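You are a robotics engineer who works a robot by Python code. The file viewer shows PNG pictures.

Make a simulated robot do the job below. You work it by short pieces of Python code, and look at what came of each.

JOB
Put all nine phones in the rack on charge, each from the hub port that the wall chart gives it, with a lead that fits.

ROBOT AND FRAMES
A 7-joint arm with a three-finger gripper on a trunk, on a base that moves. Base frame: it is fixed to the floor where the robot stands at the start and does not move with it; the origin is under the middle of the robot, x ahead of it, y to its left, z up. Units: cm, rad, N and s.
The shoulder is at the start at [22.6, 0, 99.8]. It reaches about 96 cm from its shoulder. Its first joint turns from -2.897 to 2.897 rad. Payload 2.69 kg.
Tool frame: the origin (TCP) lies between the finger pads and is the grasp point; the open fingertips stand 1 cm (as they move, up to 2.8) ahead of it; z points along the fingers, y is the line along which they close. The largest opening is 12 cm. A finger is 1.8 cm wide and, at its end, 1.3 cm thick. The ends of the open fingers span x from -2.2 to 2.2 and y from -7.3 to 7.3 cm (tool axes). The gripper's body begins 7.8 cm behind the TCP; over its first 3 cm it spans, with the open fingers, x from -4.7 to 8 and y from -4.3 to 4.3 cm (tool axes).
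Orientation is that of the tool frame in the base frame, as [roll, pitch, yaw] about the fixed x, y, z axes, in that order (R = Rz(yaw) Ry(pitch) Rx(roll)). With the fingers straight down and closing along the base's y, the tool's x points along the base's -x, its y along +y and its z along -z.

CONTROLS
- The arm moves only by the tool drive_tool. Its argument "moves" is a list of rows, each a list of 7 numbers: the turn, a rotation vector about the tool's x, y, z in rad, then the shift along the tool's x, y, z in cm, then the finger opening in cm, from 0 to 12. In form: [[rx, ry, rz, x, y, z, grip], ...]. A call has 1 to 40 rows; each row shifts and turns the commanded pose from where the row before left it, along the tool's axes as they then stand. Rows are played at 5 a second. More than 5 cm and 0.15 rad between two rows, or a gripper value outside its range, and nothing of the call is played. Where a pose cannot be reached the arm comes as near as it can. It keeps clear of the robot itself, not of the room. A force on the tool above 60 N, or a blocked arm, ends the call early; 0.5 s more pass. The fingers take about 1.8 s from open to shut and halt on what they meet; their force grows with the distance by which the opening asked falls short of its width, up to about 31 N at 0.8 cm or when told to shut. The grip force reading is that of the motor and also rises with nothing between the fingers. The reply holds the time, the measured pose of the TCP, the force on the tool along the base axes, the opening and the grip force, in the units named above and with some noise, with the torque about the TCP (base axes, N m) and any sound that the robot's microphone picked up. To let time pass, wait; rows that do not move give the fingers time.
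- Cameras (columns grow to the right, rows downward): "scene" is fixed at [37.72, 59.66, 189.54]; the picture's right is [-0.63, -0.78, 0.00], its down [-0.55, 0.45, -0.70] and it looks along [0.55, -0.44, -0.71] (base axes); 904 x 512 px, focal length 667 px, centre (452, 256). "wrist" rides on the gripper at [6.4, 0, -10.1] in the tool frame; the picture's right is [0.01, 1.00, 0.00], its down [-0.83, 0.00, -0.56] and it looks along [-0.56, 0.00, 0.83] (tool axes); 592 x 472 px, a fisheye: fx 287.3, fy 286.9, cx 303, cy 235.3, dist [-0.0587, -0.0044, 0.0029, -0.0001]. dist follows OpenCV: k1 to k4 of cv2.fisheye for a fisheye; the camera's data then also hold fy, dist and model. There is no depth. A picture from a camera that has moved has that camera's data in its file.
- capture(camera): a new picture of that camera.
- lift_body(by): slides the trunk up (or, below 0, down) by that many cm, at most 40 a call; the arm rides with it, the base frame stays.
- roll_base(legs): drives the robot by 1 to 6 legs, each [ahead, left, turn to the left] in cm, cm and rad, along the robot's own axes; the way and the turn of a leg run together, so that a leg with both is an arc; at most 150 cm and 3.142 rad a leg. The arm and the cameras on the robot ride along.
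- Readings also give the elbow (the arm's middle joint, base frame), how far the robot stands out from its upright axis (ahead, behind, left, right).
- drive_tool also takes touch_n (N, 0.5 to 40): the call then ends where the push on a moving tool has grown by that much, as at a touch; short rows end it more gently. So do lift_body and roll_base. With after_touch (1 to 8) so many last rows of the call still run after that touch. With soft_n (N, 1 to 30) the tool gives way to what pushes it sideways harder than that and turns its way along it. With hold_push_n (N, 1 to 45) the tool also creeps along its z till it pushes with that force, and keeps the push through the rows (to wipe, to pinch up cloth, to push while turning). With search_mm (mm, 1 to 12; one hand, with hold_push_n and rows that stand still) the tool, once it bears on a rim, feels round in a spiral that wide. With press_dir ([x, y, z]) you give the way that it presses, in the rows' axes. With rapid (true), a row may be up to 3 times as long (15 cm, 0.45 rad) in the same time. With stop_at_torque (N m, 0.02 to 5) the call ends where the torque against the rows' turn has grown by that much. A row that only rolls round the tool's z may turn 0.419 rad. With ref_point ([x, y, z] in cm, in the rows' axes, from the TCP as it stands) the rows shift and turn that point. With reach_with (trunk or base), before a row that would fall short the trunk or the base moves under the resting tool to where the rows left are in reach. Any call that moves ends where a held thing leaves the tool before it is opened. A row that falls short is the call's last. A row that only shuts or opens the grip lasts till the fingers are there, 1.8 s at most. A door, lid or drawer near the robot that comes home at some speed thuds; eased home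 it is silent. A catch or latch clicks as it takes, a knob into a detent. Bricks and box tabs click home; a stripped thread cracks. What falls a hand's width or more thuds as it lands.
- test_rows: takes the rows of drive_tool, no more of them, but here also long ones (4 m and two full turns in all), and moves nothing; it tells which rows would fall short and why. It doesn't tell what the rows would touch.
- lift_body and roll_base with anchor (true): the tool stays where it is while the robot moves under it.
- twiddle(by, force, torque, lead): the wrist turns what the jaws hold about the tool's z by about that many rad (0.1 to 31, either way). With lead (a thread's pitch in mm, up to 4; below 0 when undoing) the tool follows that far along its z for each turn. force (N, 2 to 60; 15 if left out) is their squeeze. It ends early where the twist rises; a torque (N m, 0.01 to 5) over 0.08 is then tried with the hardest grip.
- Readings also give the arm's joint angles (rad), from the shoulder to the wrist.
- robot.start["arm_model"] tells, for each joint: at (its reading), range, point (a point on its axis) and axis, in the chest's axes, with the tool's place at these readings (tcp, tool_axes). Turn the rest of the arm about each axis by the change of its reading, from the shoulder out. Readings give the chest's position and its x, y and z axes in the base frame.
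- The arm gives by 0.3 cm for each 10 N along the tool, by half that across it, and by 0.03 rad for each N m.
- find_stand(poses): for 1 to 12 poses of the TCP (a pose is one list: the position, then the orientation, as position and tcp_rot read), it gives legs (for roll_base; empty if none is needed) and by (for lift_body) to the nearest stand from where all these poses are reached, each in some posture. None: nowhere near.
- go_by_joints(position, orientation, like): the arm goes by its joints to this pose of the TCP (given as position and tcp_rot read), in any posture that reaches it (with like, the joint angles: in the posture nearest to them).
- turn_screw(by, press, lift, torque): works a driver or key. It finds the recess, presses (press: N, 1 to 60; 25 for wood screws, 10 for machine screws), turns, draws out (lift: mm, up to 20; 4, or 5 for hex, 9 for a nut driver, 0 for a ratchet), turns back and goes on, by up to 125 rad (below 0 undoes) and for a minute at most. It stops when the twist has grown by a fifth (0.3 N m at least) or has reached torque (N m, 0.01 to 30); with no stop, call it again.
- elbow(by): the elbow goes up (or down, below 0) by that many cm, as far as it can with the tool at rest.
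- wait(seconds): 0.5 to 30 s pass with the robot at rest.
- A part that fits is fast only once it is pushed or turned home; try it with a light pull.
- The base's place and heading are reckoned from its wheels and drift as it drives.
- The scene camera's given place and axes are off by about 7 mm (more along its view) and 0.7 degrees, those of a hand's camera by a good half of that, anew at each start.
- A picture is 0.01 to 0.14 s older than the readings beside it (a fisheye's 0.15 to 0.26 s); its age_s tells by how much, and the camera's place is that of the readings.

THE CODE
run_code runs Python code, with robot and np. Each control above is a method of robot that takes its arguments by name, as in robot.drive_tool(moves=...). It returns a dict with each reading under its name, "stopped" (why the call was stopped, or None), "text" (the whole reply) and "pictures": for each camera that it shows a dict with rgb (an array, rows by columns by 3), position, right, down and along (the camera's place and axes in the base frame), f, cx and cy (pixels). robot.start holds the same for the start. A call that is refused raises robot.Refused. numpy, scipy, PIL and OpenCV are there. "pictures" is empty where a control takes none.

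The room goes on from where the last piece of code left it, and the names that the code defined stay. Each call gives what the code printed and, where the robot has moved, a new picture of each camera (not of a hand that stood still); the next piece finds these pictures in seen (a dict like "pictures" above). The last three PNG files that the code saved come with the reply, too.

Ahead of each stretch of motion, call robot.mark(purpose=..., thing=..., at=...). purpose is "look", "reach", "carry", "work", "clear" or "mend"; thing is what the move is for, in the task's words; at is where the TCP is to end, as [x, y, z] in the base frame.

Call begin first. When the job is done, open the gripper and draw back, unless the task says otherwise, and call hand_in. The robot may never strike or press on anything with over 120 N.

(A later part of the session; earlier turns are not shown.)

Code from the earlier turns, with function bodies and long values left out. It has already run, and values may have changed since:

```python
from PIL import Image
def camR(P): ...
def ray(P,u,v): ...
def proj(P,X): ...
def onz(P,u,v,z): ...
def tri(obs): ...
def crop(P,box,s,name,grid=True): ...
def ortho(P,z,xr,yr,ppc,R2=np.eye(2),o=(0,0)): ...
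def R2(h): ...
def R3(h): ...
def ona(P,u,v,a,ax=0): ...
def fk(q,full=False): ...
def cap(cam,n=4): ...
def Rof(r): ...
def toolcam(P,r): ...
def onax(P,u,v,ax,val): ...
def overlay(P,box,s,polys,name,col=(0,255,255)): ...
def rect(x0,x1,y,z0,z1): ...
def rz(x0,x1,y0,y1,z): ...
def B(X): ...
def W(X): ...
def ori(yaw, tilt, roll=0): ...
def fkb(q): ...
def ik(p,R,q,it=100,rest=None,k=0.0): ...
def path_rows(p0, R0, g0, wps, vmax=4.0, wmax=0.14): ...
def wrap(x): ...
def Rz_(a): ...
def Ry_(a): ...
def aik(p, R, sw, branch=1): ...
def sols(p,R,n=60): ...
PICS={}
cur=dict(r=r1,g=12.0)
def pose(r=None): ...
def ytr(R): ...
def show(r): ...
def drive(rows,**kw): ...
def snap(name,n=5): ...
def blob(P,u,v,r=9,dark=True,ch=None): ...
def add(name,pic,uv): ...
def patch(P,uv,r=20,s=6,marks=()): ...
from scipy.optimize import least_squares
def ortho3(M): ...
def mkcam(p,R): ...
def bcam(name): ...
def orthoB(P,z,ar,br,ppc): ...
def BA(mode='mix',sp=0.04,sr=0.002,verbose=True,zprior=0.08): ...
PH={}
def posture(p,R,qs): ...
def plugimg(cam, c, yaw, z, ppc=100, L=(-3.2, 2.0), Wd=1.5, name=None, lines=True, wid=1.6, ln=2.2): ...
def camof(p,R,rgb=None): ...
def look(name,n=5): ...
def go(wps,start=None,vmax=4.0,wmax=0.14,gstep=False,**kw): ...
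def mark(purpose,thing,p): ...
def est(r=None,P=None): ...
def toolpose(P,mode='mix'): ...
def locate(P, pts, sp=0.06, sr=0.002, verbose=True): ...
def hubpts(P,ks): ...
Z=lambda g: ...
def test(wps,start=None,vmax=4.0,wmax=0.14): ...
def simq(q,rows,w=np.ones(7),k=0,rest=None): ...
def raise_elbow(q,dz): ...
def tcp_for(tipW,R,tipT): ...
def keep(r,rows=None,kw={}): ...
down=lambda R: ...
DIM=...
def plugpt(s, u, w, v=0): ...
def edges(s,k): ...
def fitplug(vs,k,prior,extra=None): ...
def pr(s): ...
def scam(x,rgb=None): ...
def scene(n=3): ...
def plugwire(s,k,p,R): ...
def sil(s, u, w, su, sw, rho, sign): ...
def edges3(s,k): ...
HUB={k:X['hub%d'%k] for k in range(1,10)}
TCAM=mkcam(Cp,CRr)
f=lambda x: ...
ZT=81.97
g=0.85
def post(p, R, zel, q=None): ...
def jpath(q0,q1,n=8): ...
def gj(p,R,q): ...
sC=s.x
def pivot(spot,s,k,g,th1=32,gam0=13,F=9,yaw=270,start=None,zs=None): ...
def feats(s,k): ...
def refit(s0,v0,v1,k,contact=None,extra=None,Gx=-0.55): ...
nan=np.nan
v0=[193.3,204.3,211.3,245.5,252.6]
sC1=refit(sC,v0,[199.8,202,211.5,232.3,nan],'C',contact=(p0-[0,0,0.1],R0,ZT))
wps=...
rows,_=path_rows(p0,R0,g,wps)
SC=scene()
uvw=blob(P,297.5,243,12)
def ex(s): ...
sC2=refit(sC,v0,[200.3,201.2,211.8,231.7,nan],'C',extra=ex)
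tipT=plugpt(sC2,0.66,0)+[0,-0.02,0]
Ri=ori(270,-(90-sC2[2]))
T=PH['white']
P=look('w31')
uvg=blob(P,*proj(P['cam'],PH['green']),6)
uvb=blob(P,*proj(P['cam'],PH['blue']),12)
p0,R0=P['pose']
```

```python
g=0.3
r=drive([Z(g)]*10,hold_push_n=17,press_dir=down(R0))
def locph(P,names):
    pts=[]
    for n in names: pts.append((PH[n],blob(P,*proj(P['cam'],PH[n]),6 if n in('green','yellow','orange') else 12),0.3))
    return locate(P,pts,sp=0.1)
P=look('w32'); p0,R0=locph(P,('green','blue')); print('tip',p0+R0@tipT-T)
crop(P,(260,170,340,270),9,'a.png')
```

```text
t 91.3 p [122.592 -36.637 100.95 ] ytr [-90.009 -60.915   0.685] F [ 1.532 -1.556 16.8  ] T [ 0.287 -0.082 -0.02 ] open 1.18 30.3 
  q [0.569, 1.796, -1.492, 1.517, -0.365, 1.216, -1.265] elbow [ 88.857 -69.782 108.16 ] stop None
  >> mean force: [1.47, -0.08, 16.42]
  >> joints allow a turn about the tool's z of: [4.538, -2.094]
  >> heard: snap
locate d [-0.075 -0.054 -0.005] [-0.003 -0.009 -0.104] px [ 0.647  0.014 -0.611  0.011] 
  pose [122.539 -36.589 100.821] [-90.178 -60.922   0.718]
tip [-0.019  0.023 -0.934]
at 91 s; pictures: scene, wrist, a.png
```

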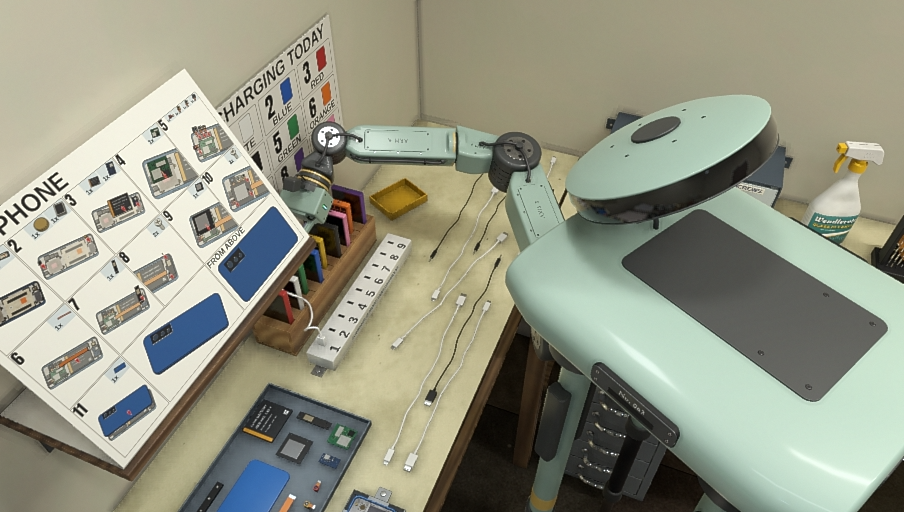

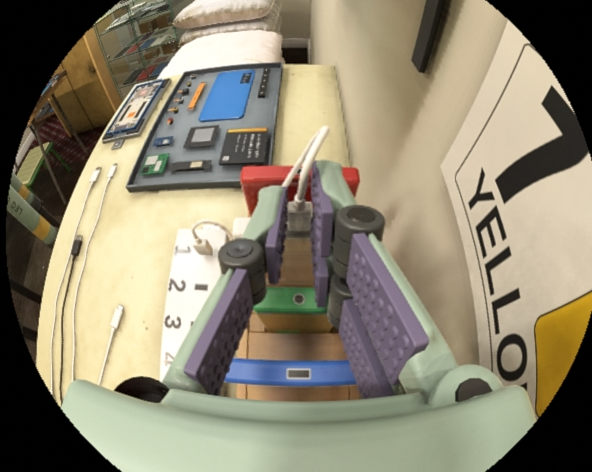

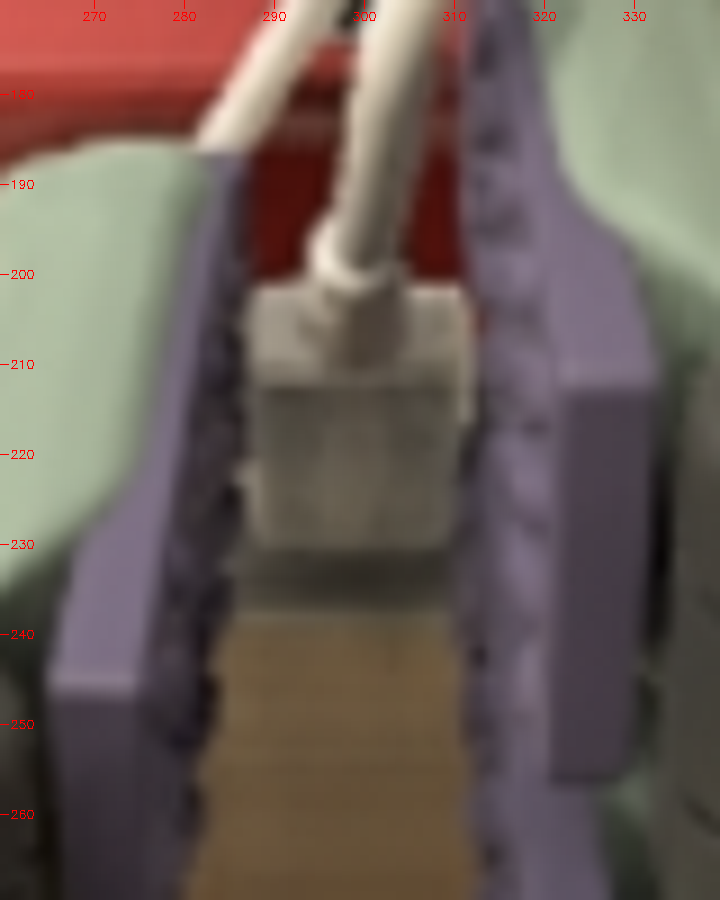

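```python
for n in ('w23','w27'):
    Q=PICS[n]; Q['cam']=camof(*est(Q['r'],Q),Q['rgb']); locate(Q,hubpts(Q,(5,6,7)),sp=0.15,verbose=False)
Image.fromarray(np.hstack([plugimg(c,(93.25,-52.6),-90,82.77,wid=1.6,ln=2.4,L=(-4,2),Wd=2) for c in (bcam('w4'),PICS['w23']['cam'],PICS['w27']['cam'])])).save('a.png')
pc=p0+[0,0,-16.4/26]
wps=[(p0,R0,g,0.3)]
Rg=ori(270,1,-3)
rows,_=path_rows(p0,R0,2.6,[(p0-4*R0[:,2]+[0,0,0.5],R0,2.6,2),((116,-44,106),ori(270,-50),2.6),((102,-50,98),ori(270,-20),2.6),((93.5,-50.1,89),Rg,2.6),((93.4,-50.1,84.7),Rg,2.6)])
print(robot.test_rows(moves=rows)['text']); o=simq(cur['r']['joint angles'],rows,w=[1,1,1,1,1.3,1.3,1.3])
for q in o[::3]+o[-1:]: print(q,fkb(q)[2][3],fkb(q)[2][5])
```

```text
every row is in reach
[ 0.579  1.802 -1.482  1.493 -0.357  1.249 -1.269] [ 88.465 -69.961 108.342] [122.4   -58.291 112.873]
[ 0.654  1.868 -1.449  1.492 -0.346  1.341 -1.255] [ 85.915 -70.732 110.713] [120.279 -61.162 116.699]
[ 0.861  2.014 -1.401  1.679 -0.391  1.396 -1.226] [ 78.947 -71.539 115.765] [113.288 -61.53  121.133]
[ 1.129  2.15  -1.342  1.984 -0.528  1.359 -1.229] [ 70.545 -70.468 120.149] [104.883 -59.112 120.56 ]
[ 1.317  2.282 -1.291  2.286 -0.689  1.252 -1.16 ] [ 65.653 -67.251 123.997] [ 98.441 -53.94  116.512]
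[ 1.329  2.413 -1.373  2.509 -0.859  1.073 -1.025] [ 66.238 -64.15  127.087] [ 94.749 -49.703 110.157]
[ 1.272  2.426 -1.469  2.531 -0.913  1.005 -0.997] [ 67.657 -64.181 127.174] [ 94.699 -49.703 108.007]
at 91 s; pictures: scene, wrist, a.png
```

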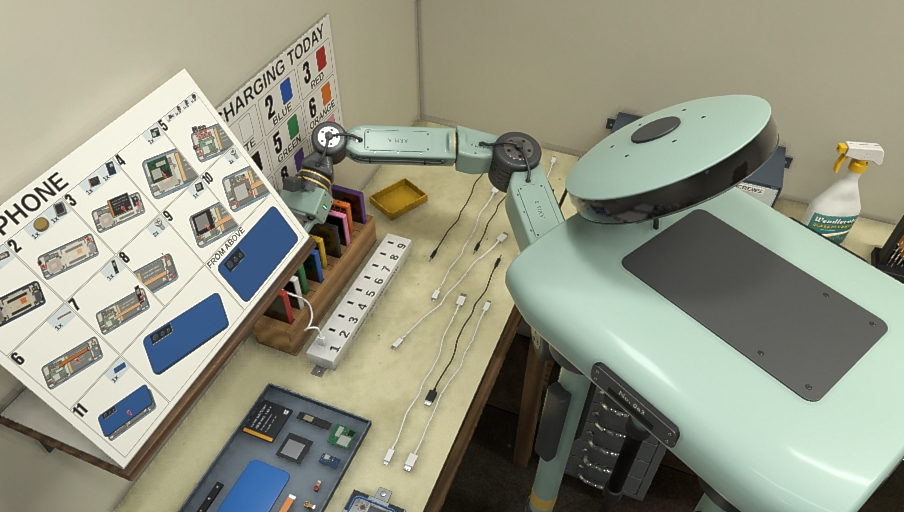

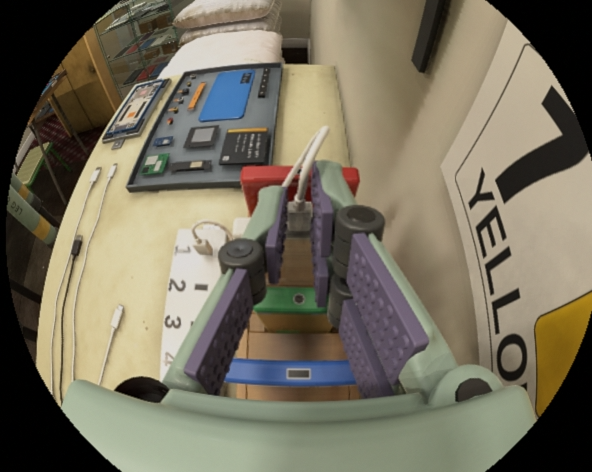

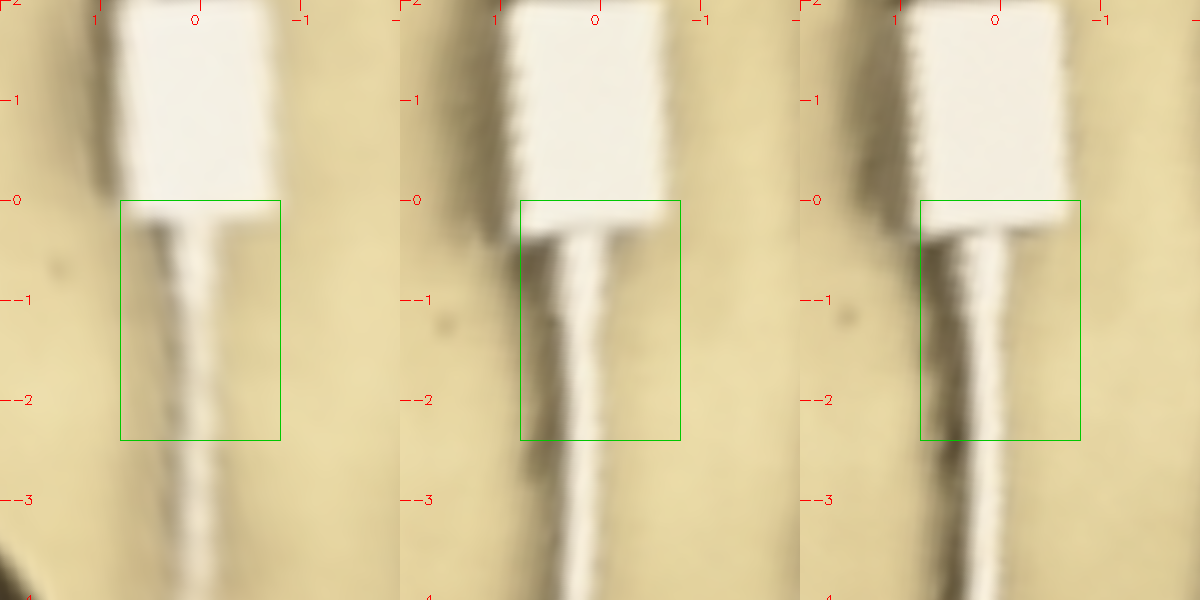

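```python
def release(p0,R0,Fz,gopen,wps,back=4.0,end=2):
    g=cur['g']; pc=p0+[0,0,-Fz/26]
    rows,_=path_rows(pc,R0,g,[(p0+[0,0,0.03],R0,g,0.35)])
    rows+=[Z(g),Z(gopen)]
    drive(rows)
    r2,_=path_rows(p0,R0,gopen,[(p0-back*R0[:,2]+[0,0,0.5],R0,gopen,2)]+wps)
    return drive(r2+[Z(r2[-1][6])]*end)
mark('clear','first white lead, small plug',p0+[0,-3.5,2.5])
g=2.6
Rg=ori(271.5,1,-2); pg=np.array([93.42,-52.2,84.75])
pc=p0+[0,0,-16.4/26]
rows,_=path_rows(pc,R0,0.3,[(p0+[0,0,0.03],R0,0.3,0.35)])
drive(rows+[Z(0.3),Z(g)])
r2,_=path_rows(p0,R0,g,[(p0-4*R0[:,2]+[0,0,0.5],R0,g,2)])
drive(r2)
mark('reach','USB plug of the second white lead',pg)
r2,_=path_rows(p0-4*R0[:,2]+[0,0,0.5],R0,g,[((116,-44,106),ori(270,-50),g),((102,-50,98),ori(270,-20),g),(pg+[0,0,5],Rg,g),(pg+[0,0,3],Rg,g,1.0)])
drive(r2+[Z(g)]*2)
P=look('w33'); print(P['pose'][0])
plugimg(P['cam'],(93.35,-54.65),-88.5,82.77,wid=1.6,ln=2.25,L=(-4,2),Wd=2,name='a.png')
SC=scene(); crop(SC,(260,200,420,380),6,'b.png')
```

```text
t 92.6 p [122.714 -36.626 100.84 ] ytr [-90.312 -60.106   0.388] F [ 0.957 -0.542  0.   ] T [-0.022  0.001  0.   ] open 2.59 0.0 
  q [0.565, 1.805, -1.494, 1.513, -0.374, 1.222, -1.253] elbow [ 89.076 -69.619 109.   ] stop None
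  >> mean force: [-0.48, -0.56, 2.62]
  >> joints allow a turn about the tool's z of: [4.538, -2.094]
t 93.7 p [122.739 -40.075 103.28 ] ytr [-90.197 -59.992   0.39 ] F [ 0.09  -0.855  0.   ] T [ 0.003 -0.036  0.01 ] open 2.59 0.1 
  q [0.586, 1.817, -1.461, 1.431, -0.358, 1.326, -1.262] elbow [ 88.329 -70.391 109.08 ] stop None
  >> joints allow a turn about the tool's z of: [4.538, -2.094]
t 97.0 p [ 93.697 -52.414  88.17 ] ytr [-88.403   1.837  -2.611] F [0.258 0.658 0.5  ] T [-0.025  0.037  0.01 ] open 2.59 0.2 
  q [1.241, 1.909, -1.253, 2.48, -1.11, 1.545, -0.836] elbow [ 66.679 -74.48  113.01 ] stop None
  >> mean force: [-0.07, -0.27, -0.28]
  >> joints allow a turn about the tool's z of: [0.698, -2.269]
[ 93.617 -52.388  88.045]
at 97 s; pictures: scene, wrist, a.png, b.png
```

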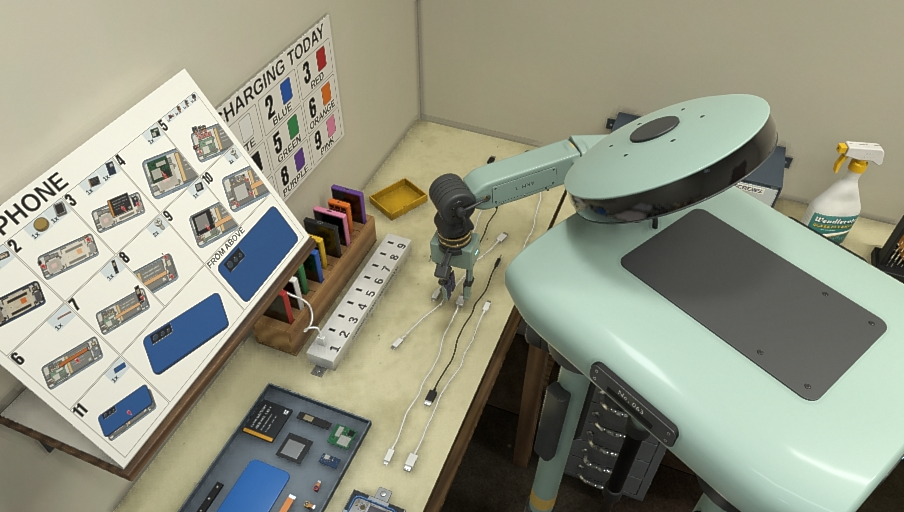

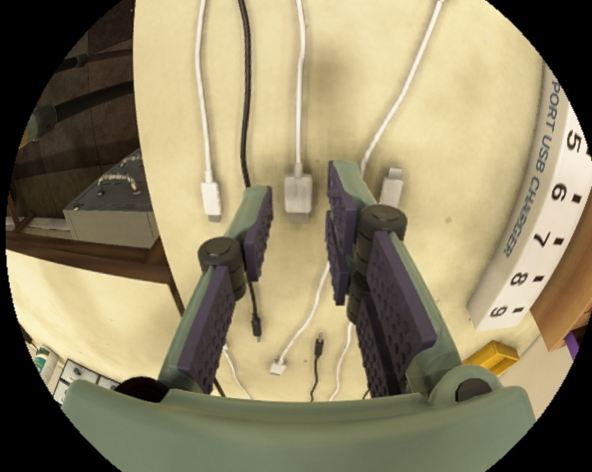

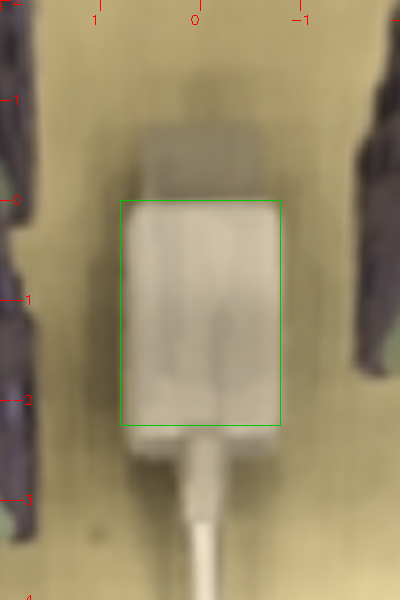

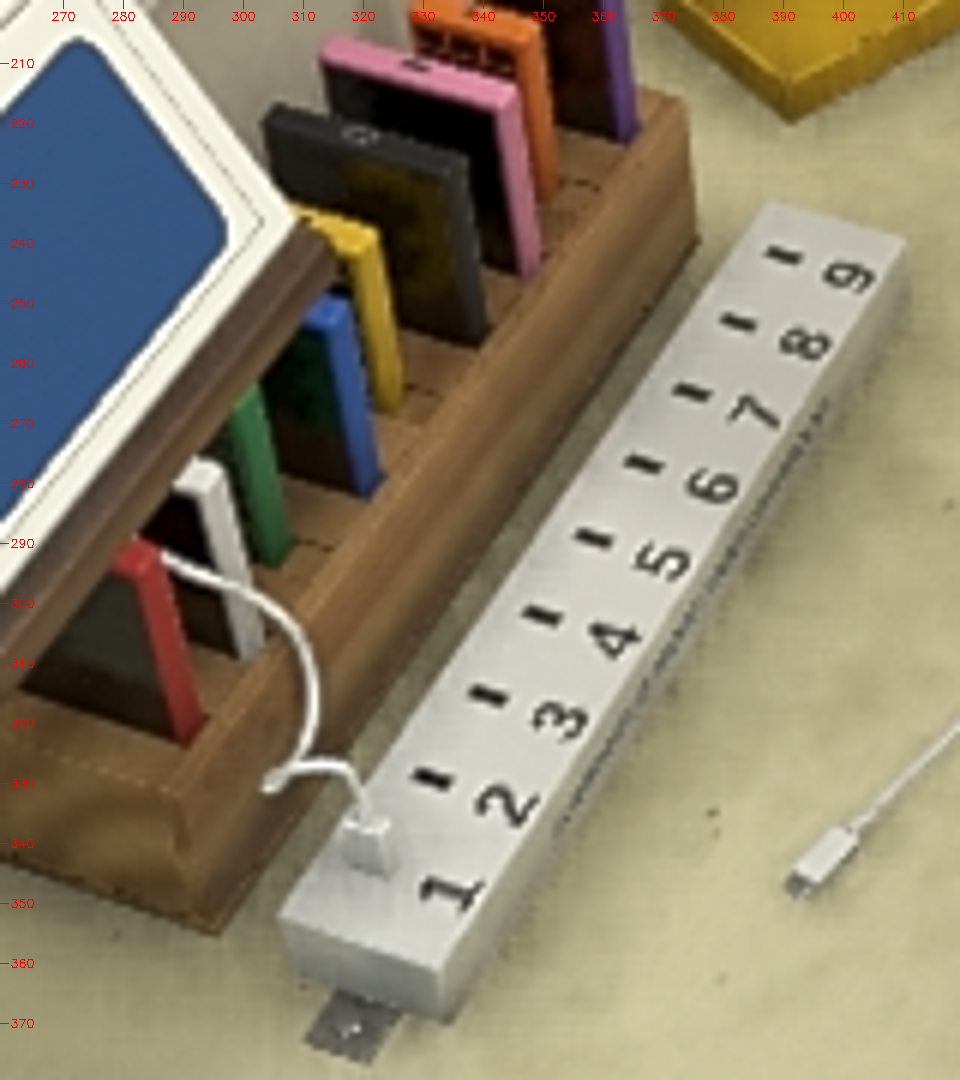

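```python
def grasp_pose(sh,yaw,k,tilt=1,roll=0,srear=0.2):
    R=ori(yaw,tilt,roll); u=np.array([np.cos(np.radians(yaw)),np.sin(np.radians(yaw)),0])
    ft=np.array([sh[0],sh[1],0])-u*(DIM[k]['L']+srear)
    ft[2]=ZT+0.08+2.2*abs(np.sin(np.radians(tilt)))+(DIM[k]['wd']/2+1.5)*abs(np.sin(np.radians(roll)))
    return ft-2.62*R[:,2],R
GL={'A':1.25,'C':0.85,'B':0.45}
def grab(pg,Rg,k,start=None,lift=None,gl=None):
    p0,R0=start or est(); g0=cur['g']; gl=gl or GL[k]
    rows,_=path_rows(p0,R0,g0,[(pg+[0,0,1.2],Rg,g0,1.2),(pg+[0,0,0.3],Rg,g0,0.5),(pg,Rg,g0,0.15)])
    r=drive(rows+[Z(g0),Z(gl),Z(gl)])
    return r
pg,Rg=grasp_pose((93.33,-54.65),271.5,'A',1,-2); print(pg)
grab(pg,Rg,'A',start=P['pose']); g=GL['A']
P=look('w34'); crop(P,(260,170,340,280),8,'a.png'); print(P['pose'][0])
```

```text
[ 93.352 -52.003  84.787]
t 99.2 p [ 93.101 -51.904  84.85 ] ytr [-88.746   0.803  -1.81 ] F [2.101 1.683 3.   ] T [ 0.097 -0.112 -0.03 ] open 1.6 12.2 
  q [1.244, 1.871, -1.344, 2.534, -1.204, 1.482, -0.801] elbow [ 66.269 -74.961 111.57 ] stop None
  >> mean force: [1.18, -0.06, 4.57]
  >> joints allow a turn about the tool's z of: [1.047, -2.269]
[ 93.142 -51.939  84.721]
at 99 s; pictures: scene, wrist, a.png
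```

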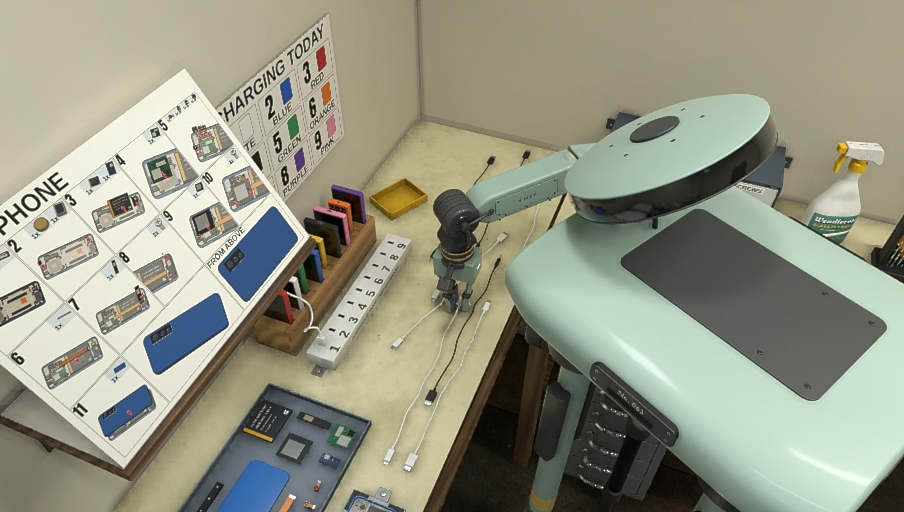

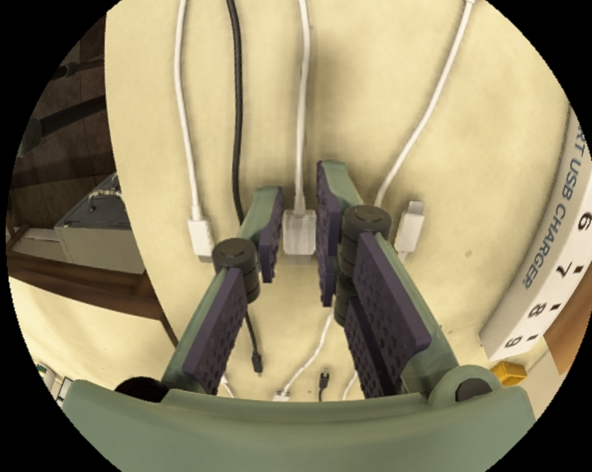

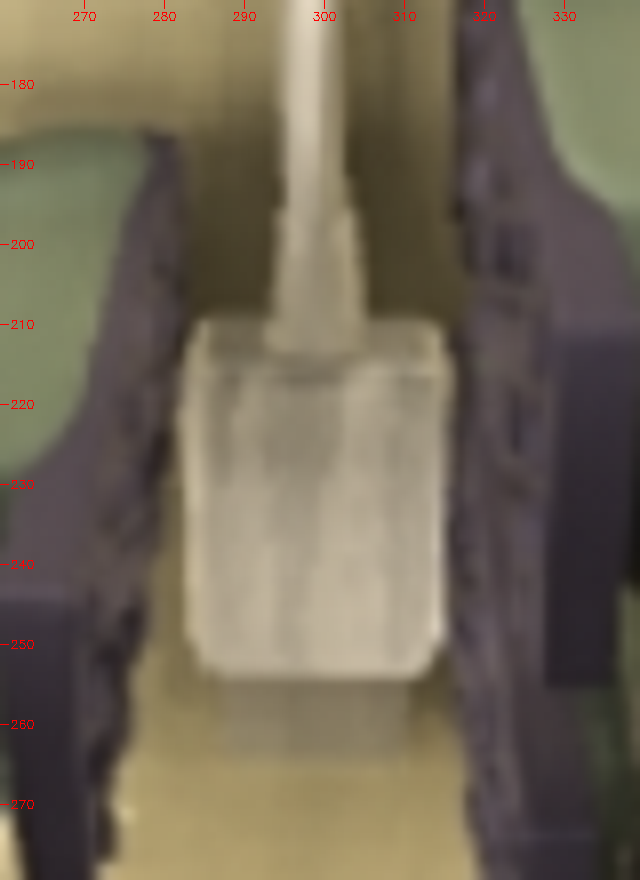

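```python
DIM['A'].update(L=2.25,t=0.8,ls=0.88)
def fit0(v3,k,th,z):
    s=least_squares(lambda s:np.r_[(edges3(s,k)-v3)/[1,1,1],(s[1]-z)/0.05,(s[2]-th)/0.7],[-2.3,2.5,0]); print('plug0',s.x,s.fun); return s.x
sA=fit0([209.3,254.3,264],'A',1,2.33)
tipT=plugpt(sA,0.9,0); Rq=ori(270,-77); spot=(111.3,-34.6); ZH=85.43
pq=tcp_for((spot[0],spot[1],ZH+3.5),Rq,tipT)
mark('carry','second white lead, USB plug to hub port 2',tcp_for(HUB[2]-[0,0,0.9],ori(270,-70),tipT))
p0,R0=P['pose']
wps=[(p0+[0.2,0,2],R0,g,2),((96,-47,94),ori(270,0),g),((100,-34,101),ori(270,-10),g)]
rows=test(wps); q=simq(cur['r']['joint angles'],rows)[-1]
q1=post(pq,Rq,106,[0.76,1.74,-1.8,1.94,-0.05,0.9,-1.7]); jpath(q,q1)
r=drive(rows)
r=gj(pq,Rq,q1)
P=look('w35'); crop(P,(260,170,340,280),8,'a.png')
SC=scene(); crop(SC,(280,260,460,480),5,'b.png')
```

```text
plug0 [-2.607  2.334  1.135] [-0.106 -0.932  1.142  0.076  0.192]
9 rows; own ik [ 0.789  2.144 -1.053  2.184 -0.732  1.447 -0.523] [ 79.961 -68.009 120.766] | every row is in reach
    [ 99.964 -33.987 100.851] [-90. -10.   0.] wrist [100. -38. 124.] elb [ 80. -68. 121.]
    [100.292 -33.59   99.804] [-86. -19.  -5.] wrist [103. -41. 122.] elb [ 80. -69. 119.]
    [100.926 -33.225  99.018] [-83. -28.  -7.] wrist [105. -44. 120.] elb [ 80. -70. 117.]
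    [101.914 -32.994  98.389] [-80. -38.  -8.] wrist [107. -47. 117.] elb [ 80. -71. 115.]
    [103.268 -32.984  97.789] [-79. -47.  -7.] wrist [109. -50. 114.] elb [ 80. -72. 114.]
    [104.961 -33.263  97.076] [-79. -56.  -6.] wrist [110. -52. 110.] elb [ 80. -73. 112.]
    [106.932 -33.873  96.106] [-81. -64.  -4.] wrist [111. -55. 106.] elb [ 80. -74. 110.]
    [109.085 -34.826  94.745] [-85. -71.  -2.] wrist [111. -57. 102.] elb [ 80. -74. 108.]
    [111.3   -36.103  92.876] [-90. -77.   0.] wrist [111. -59.  98.] elb [ 80. -75. 106.]
t 101.5 p [ 99.894 -33.745 101.31 ] ytr [-89.784  -9.855  -0.146] F [-0.821  0.579 -0.2  ] T [-0.011 -0.04   0.02 ] open 1.6 12.0 
  q [0.641, 1.948, -0.997, 2.182, -0.859, 1.614, -0.353] elbow [ 85.229 -69.637 115.4  ] stop None
  >> joints allow a turn about the tool's z of: [3.491, -2.793]
t 103.7 p [111.256 -35.98   92.86 ] ytr [-90.055 -76.835   0.151] F [0.594 0.238 0.2  ] T [-0.031  0.006  0.   ] open 1.6 11.7 
  q [0.873, 1.698, -1.702, 1.963, -0.096, 0.983, -1.625] elbow [ 79.366 -74.983 104.03 ] stop None
at 104 s; pictures: scene, wrist, a.png, b.png
```

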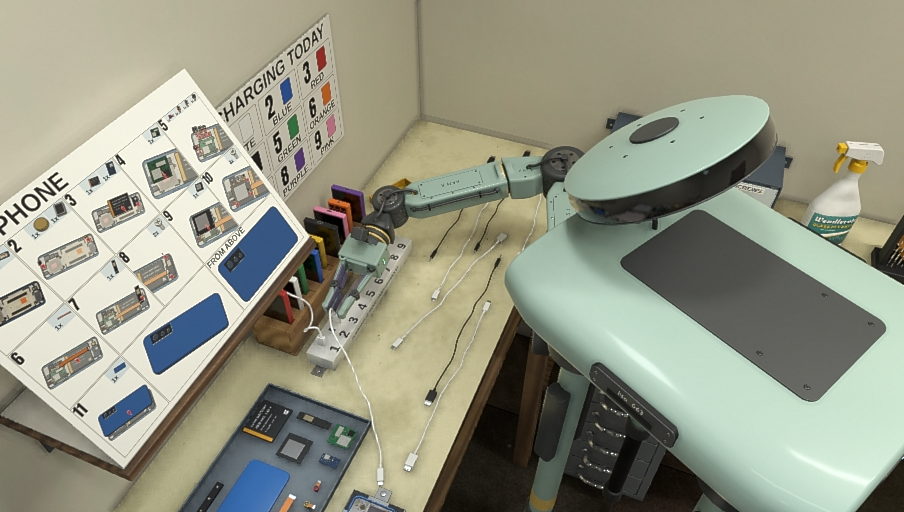

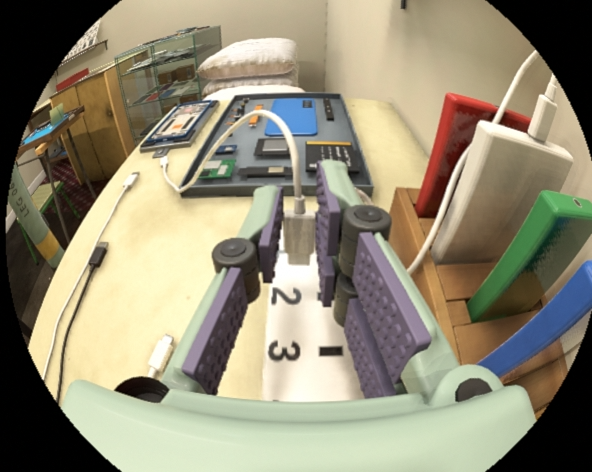

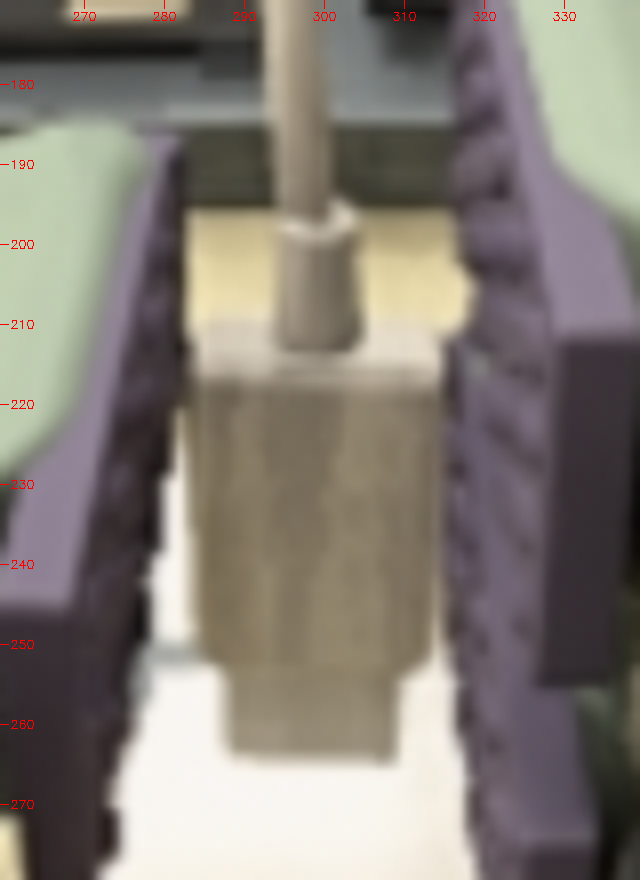

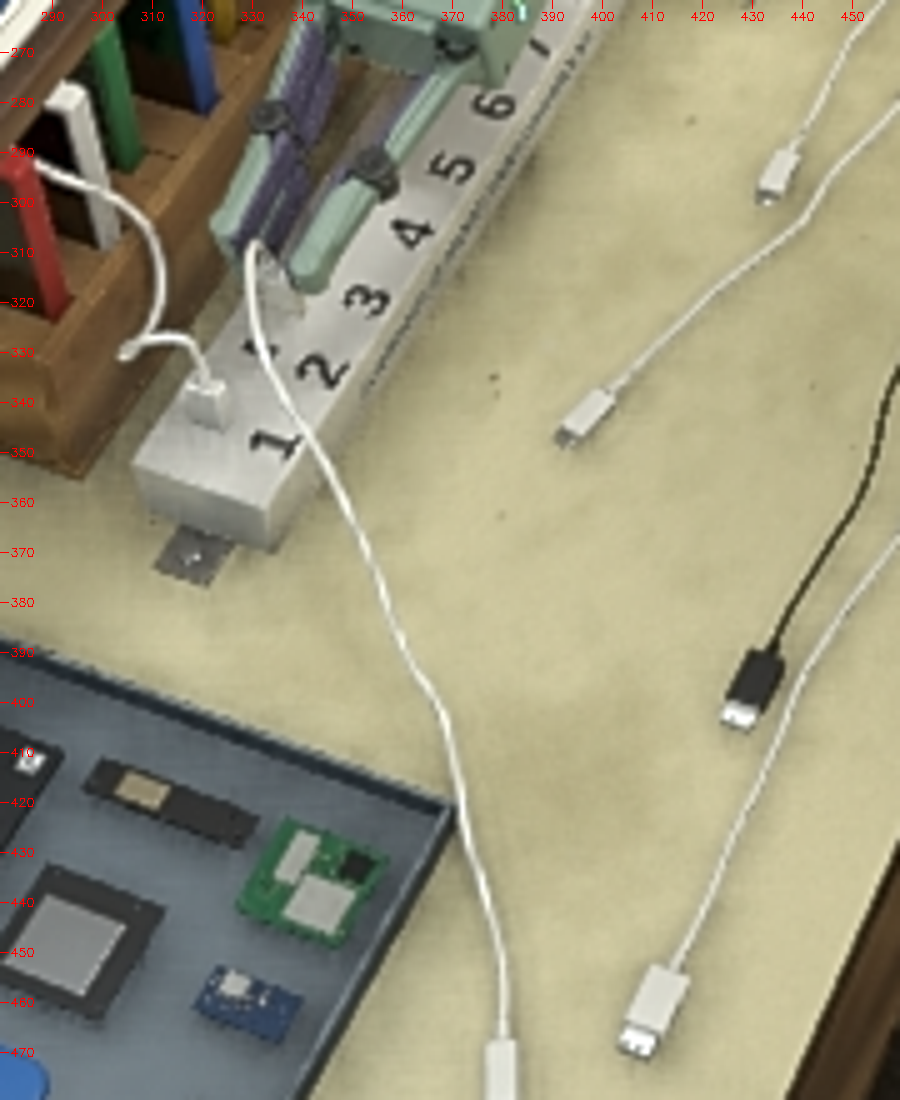

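```python
def pivot(spot,s,k,g,th1=32,gam0=13,F=9,yaw=270,start=None,zs=None,Gx=-0.6):
    d=DIM[k]; zs=ZT if zs is None else zs
    tipT=plugpt(s,d['ls']+0.03,0); uG=-(Gx-s[0])/np.cos(np.radians(s[2])); G=plugpt(s,uG,0); L=np.linalg.norm(tipT-G)
    Ra=ori(yaw,-(90-gam0)); tip=np.array([spot[0],spot[1],zs]); pa=tcp_for(tip,Ra,tipT)
    back=-np.array([Ra[0,2],Ra[1,2],0]); back/=np.linalg.norm(back)
    p0,R0=start or est()
    rows,_=path_rows(p0,R0,g,[(pa+[0,0,1.0],Ra,g,1.6),(pa+[0,0,0.35],Ra,g,0.65)])
    drive(rows)
    G1=tip+[0,0,L-0.06]+back*0.2; G2=tip+[0,0,L-0.06-0.004*(th1-gam0)]+back*0.2
    Rm=ori(yaw,-(90-gam0-2)); O=lambda t:ori(yaw,-(90-gam0-2-(th1-gam0-2)*t))
    rows,_=path_rows(pa,Ra,g,[(G1-Rm@G,Rm,g,0.17)]+[(G1+(G2-G1)*t-O(t)@G,O(t),g) for t in np.linspace(0,1,max(1,int((th1-gam0)/3.5))+1)[1:]])
    r=drive([Z(g)]*4+rows+[Z(g)]*2,hold_push_n=F,press_dir=down(ori(yaw,-(90-(gam0+th1)/2))))
    return r
def sbs(names,box=(270,170,330,275),s=9,name='a.png'): Image.fromarray(np.hstack([crop(PICS[n],box,s,None) for n in names])).save(name)
v0=[198.3,209.5,217.7,253,264.5]
sA=fit0([209.5,253.2,264.5],'A',1,2.33)
mark('work','stand the USB plug upright in the fingers',(111.3,-37,89.2))
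r=pivot(spot,sA,'A',g,th1=20,F=9,zs=ZH,Gx=-0.65)
P=look('w36'); locate(P,hubpts(P,(3,)),sp=0.1); p0,R0=P['pose']; sbs(['w35','w36'])
```

```text
plug0 [-2.6    2.336  1.097] [-0.455  0.038  0.529  0.115  0.139]
t 104.7 p [111.209 -36.125  89.91 ] ytr [-90.24  -77.177   0.033] F [0.458 0.2   0.   ] T [-0.005 -0.009  0.02 ] open 1.6 11.7 
  q [0.862, 1.651, -1.763, 1.953, -0.126, 0.974, -1.672] elbow [ 79.619 -75.367 102.35 ] stop None
  >> joints allow a turn about the tool's z of: [5.236, -2.094]
t 107.6 p [111.206 -36.698  89.55 ] ytr [-90.067 -70.818  -0.03 ] F [0.338 2.222 7.8  ] T [ 0.277 -0.019 -0.01 ] open 1.6 11.4 
  q [0.859, 1.731, -1.758, 1.962, -0.168, 0.962, -1.625] elbow [ 79.78  -74.597 105.17 ] stop None
  >> mean force: [-0.28, 2.35, 11.07]
  >> joints allow a turn about the tool's z of: [5.061, -2.094]
locate d [-0.334 -0.267 -0.108] [-0.012  0.021 -0.014] px [-0.053  0.059] 
  pose [110.837 -36.888  89.473] [-90.118 -70.786  -0.049]
at 108 s; pictures: scene, wrist, a.png
```

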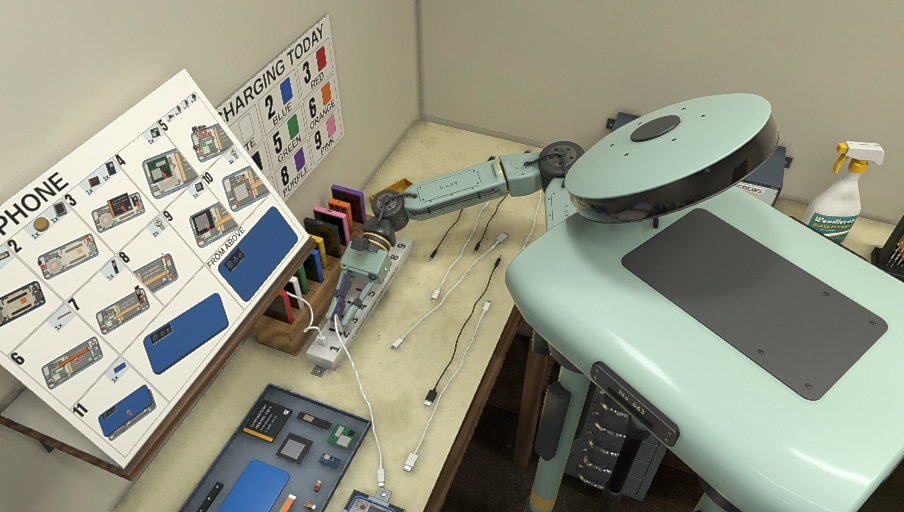

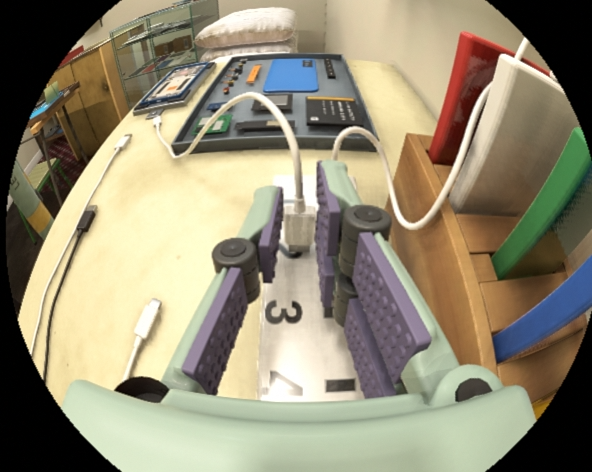

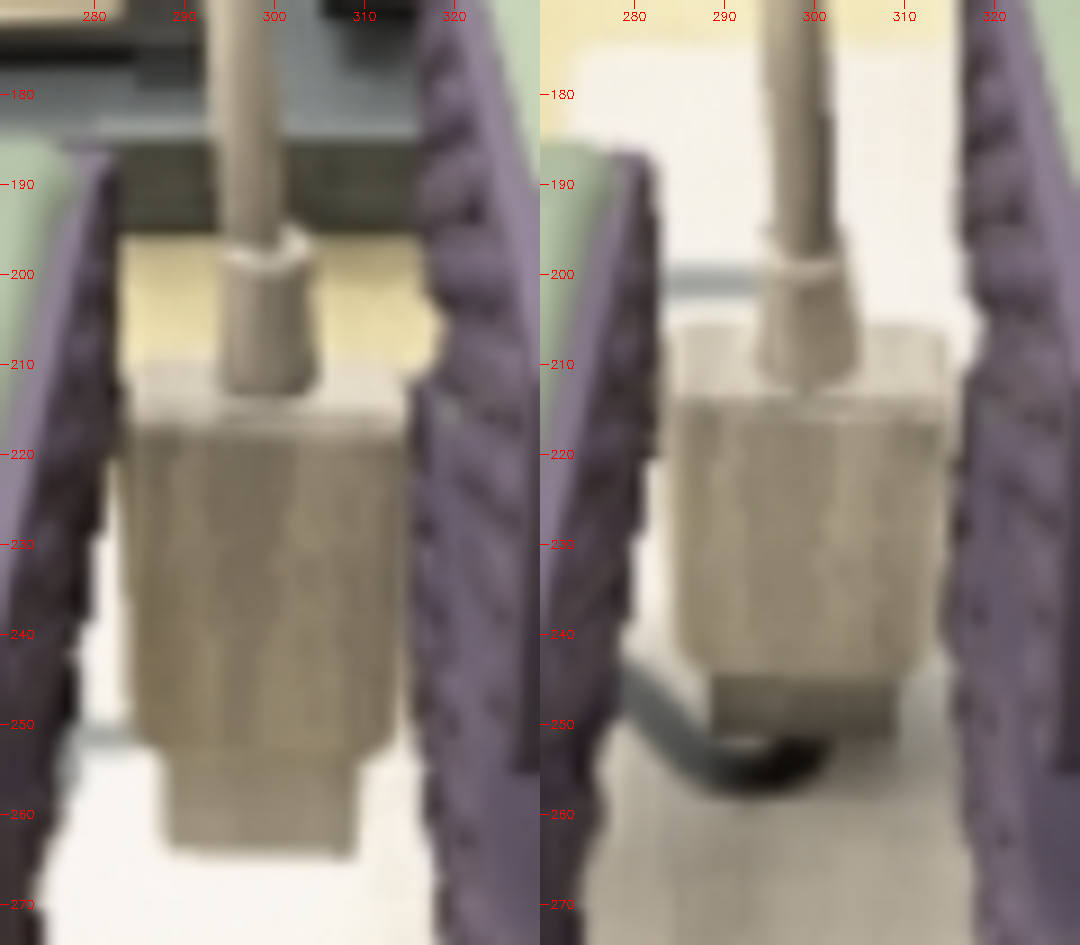

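```python
P['cam']=camof(*est(P['r'],P),P['rgb']); locate(P,hubpts(P,(4,)),sp=0.1); p0,R0=P['pose']
sA1=refit(sA,v0,[199.5,205.5,216,244.7,251.7],'A',contact=(p0,R0,ZH),Gx=-0.65)
def cmdpose(p0,R0,r=None):
    # commanded pose under load
    r=r or cur['r']; F=B(r['wrist_force']); 
    import re
    m=re.search(r'mean force: \[(.*?)\]',r['text'])
    if m: F=(F+B([float(x) for x in m.group(1).split(',')]))/2
    return p0-F/np.array([40,40,26.]),R0
tipT=plugpt(sA1,0.9,0)+[0,-0.03,0]; Ri=ori(270,-(90-sA1[2])); T=HUB[2]
mark('carry','second white lead, USB plug to hub port 2',tcp_for(T-[0,0,0.9],Ri,tipT))
pc,_=cmdpose(p0,R0)
rows,_=path_rows(pc,R0,g,[(p0+[0,0,0.7],Ri,g,0.6),(tcp_for(T+[0,0,0.8],Ri,tipT),Ri,g,0.8)])
drive(rows+[Z(g)]*2)
P=look('w37'); locate(P,hubpts(P,(3,4)),sp=0.1); p0,R0=P['pose']; print('tip',p0+R0@tipT-T); sbs(['w36','w37'])
```

```text
locate d [-0.05   0.007 -0.006] [ 0.001  0.005 -0.006] px [-0.014 -0.002] 
  pose [111.121 -36.614  89.574] [-90.109 -70.799  -0.033]
plug [-2.38   2.935 16.411] res [ 0.05  -0.011  1.169 -1.803  1.279  0.706  0.43   0.226] slip [0.141 0.    0.086] corner above shoulder 0.25 off axis 0.2
t 109.1 p [113.376 -36.904  90.33 ] ytr [-89.633 -72.939  -0.195] F [ 1.079  0.079 -0.2  ] T [ 0.012 -0.019  0.02 ] open 1.6 11.9 
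  q [0.813, 1.696, -1.744, 1.88, -0.159, 1.005, -1.621] elbow [ 81.314 -74.81  103.99 ] stop None
  >> mean force: [0.04, -0.1, -0.1]
  >> joints allow a turn about the tool's z of: [5.061, -2.094]
locate d [-0.021 -0.099  0.027] [-0.011  0.003 -0.124] px [ 0.657 -0.044 -0.547  0.07 ] 
  pose [113.307 -36.921  90.28 ] [-89.847 -72.894  -0.163]
tip [ 0.163 -0.225  0.812]
at 109 s; pictures: scene, wrist, a.png
```

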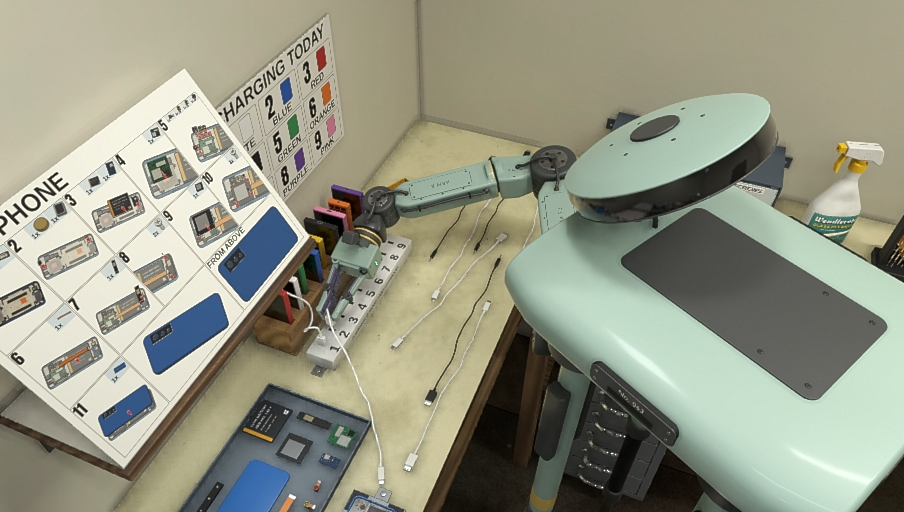

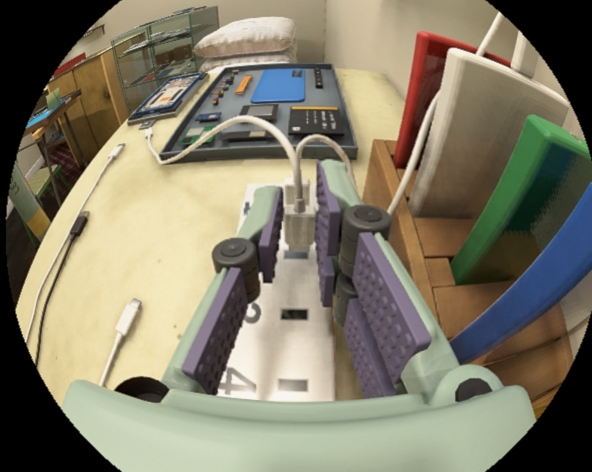

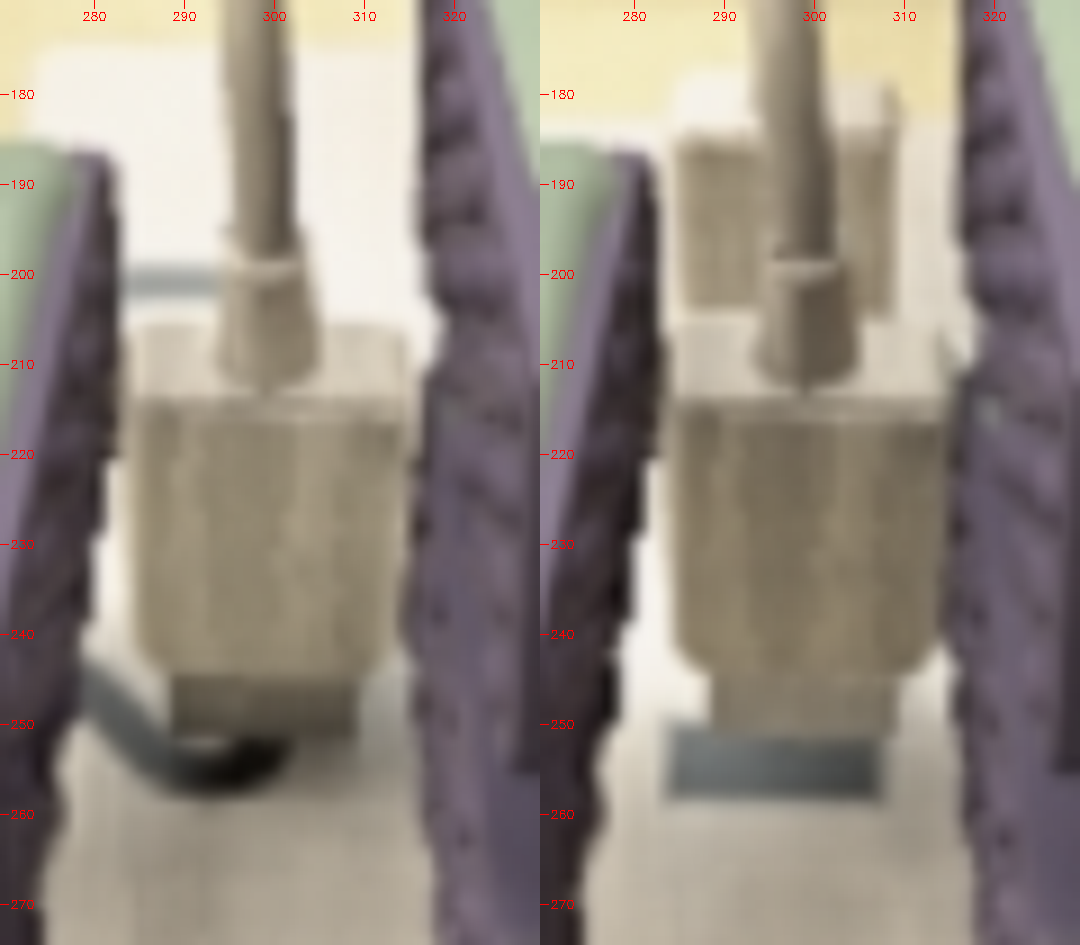

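```python
def enter(T,Ri,tipT,start,ls,tn=7):
    g=cur['g']
    return go([(tcp_for(T+[0,0,0.45],Ri,tipT),Ri,g,0.25),(tcp_for(T+[0,0,0.2],Ri,tipT),Ri,g,0.13),(tcp_for(T+[0,0,-ls-0.25],Ri,tipT),Ri,g,0.12)],start=start,touch_n=tn,wmax=0.03)
def press(R0,F=17,nl=2,n=8):
    g=cur['g']; return drive([Z(g)]*nl+[Z(max(0,g-0.65))]*n,hold_push_n=F,press_dir=down(R0))
mark('work','plug the second white lead into hub port 2',tcp_for(T-[0,0,0.9],Ri,tipT))
enter(T,Ri,tipT,(p0,R0),0.88)
P=look('w38'); locate(P,hubpts(P,(3,)),sp=0.1); p0,R0=P['pose']; d=p0+R0@tipT-T; print('tip',d)
if d[2]<-0.2:
    r=press(R0,18)
    P=look('w39'); locate(P,hubpts(P,(3,)),sp=0.1); p0,R0=P['pose']; print('tip',p0+R0@tipT-T); sbs(['w38','w39'])
else: sbs(['w37','w38'])
```

```text
t 111.9 p [113.186 -36.692  89.13 ] ytr [-89.763 -73.511   0.156] F [ 0.356  0.833 -1.2  ] T [ 0.031 -0.006 -0.02 ] open 1.63 11.7 
  q [0.815, 1.669, -1.756, 1.888, -0.175, 0.993, -1.635] elbow [ 81.161 -74.735 103.16 ] stop stopped in row 12: the force on the tool changed by as much as was asked; the commanded pose now lies on the row's line, as far along as the tool got
  >> joints allow a turn about the tool's z of: [5.236, -2.094]
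  >> stopped in row 12: the force on the tool changed by as much as was asked; the commanded pose now lies on the row's line, as far along as the tool got
locate d [-0.045  0.008  0.004] [ 0.     0.004 -0.002] px [-0.013 -0.003] 
  pose [113.107 -36.577  89.143] [-89.755 -73.486   0.139]
tip [-0.02   0.161 -0.303]
t 114.9 p [113.193 -36.72   88.54 ] ytr [-89.926 -74.601   0.237] F [ 1.12  -0.863 17.5  ] T [ 0.322 -0.102  0.   ] open 1.59 31.2 
  q [0.817, 1.641, -1.765, 1.881, -0.18, 0.995, -1.648] elbow [ 81.233 -74.81  102.16 ] stop None
  >> mean force: [1.88, -1.32, 14.27]
  >> joints allow a turn about the tool's z of: [5.236, -2.094]
  >> heard: snap
locate d [-0.078  0.029  0.015] [ 0.001  0.005 -0.003] px [-0.021 -0.01 ] 
  pose [113.099 -36.651  88.519] [-89.926 -74.588   0.188]
tip [-0.018  0.164 -0.885]
at 115 s; pictures: scene, wrist, a.png
```

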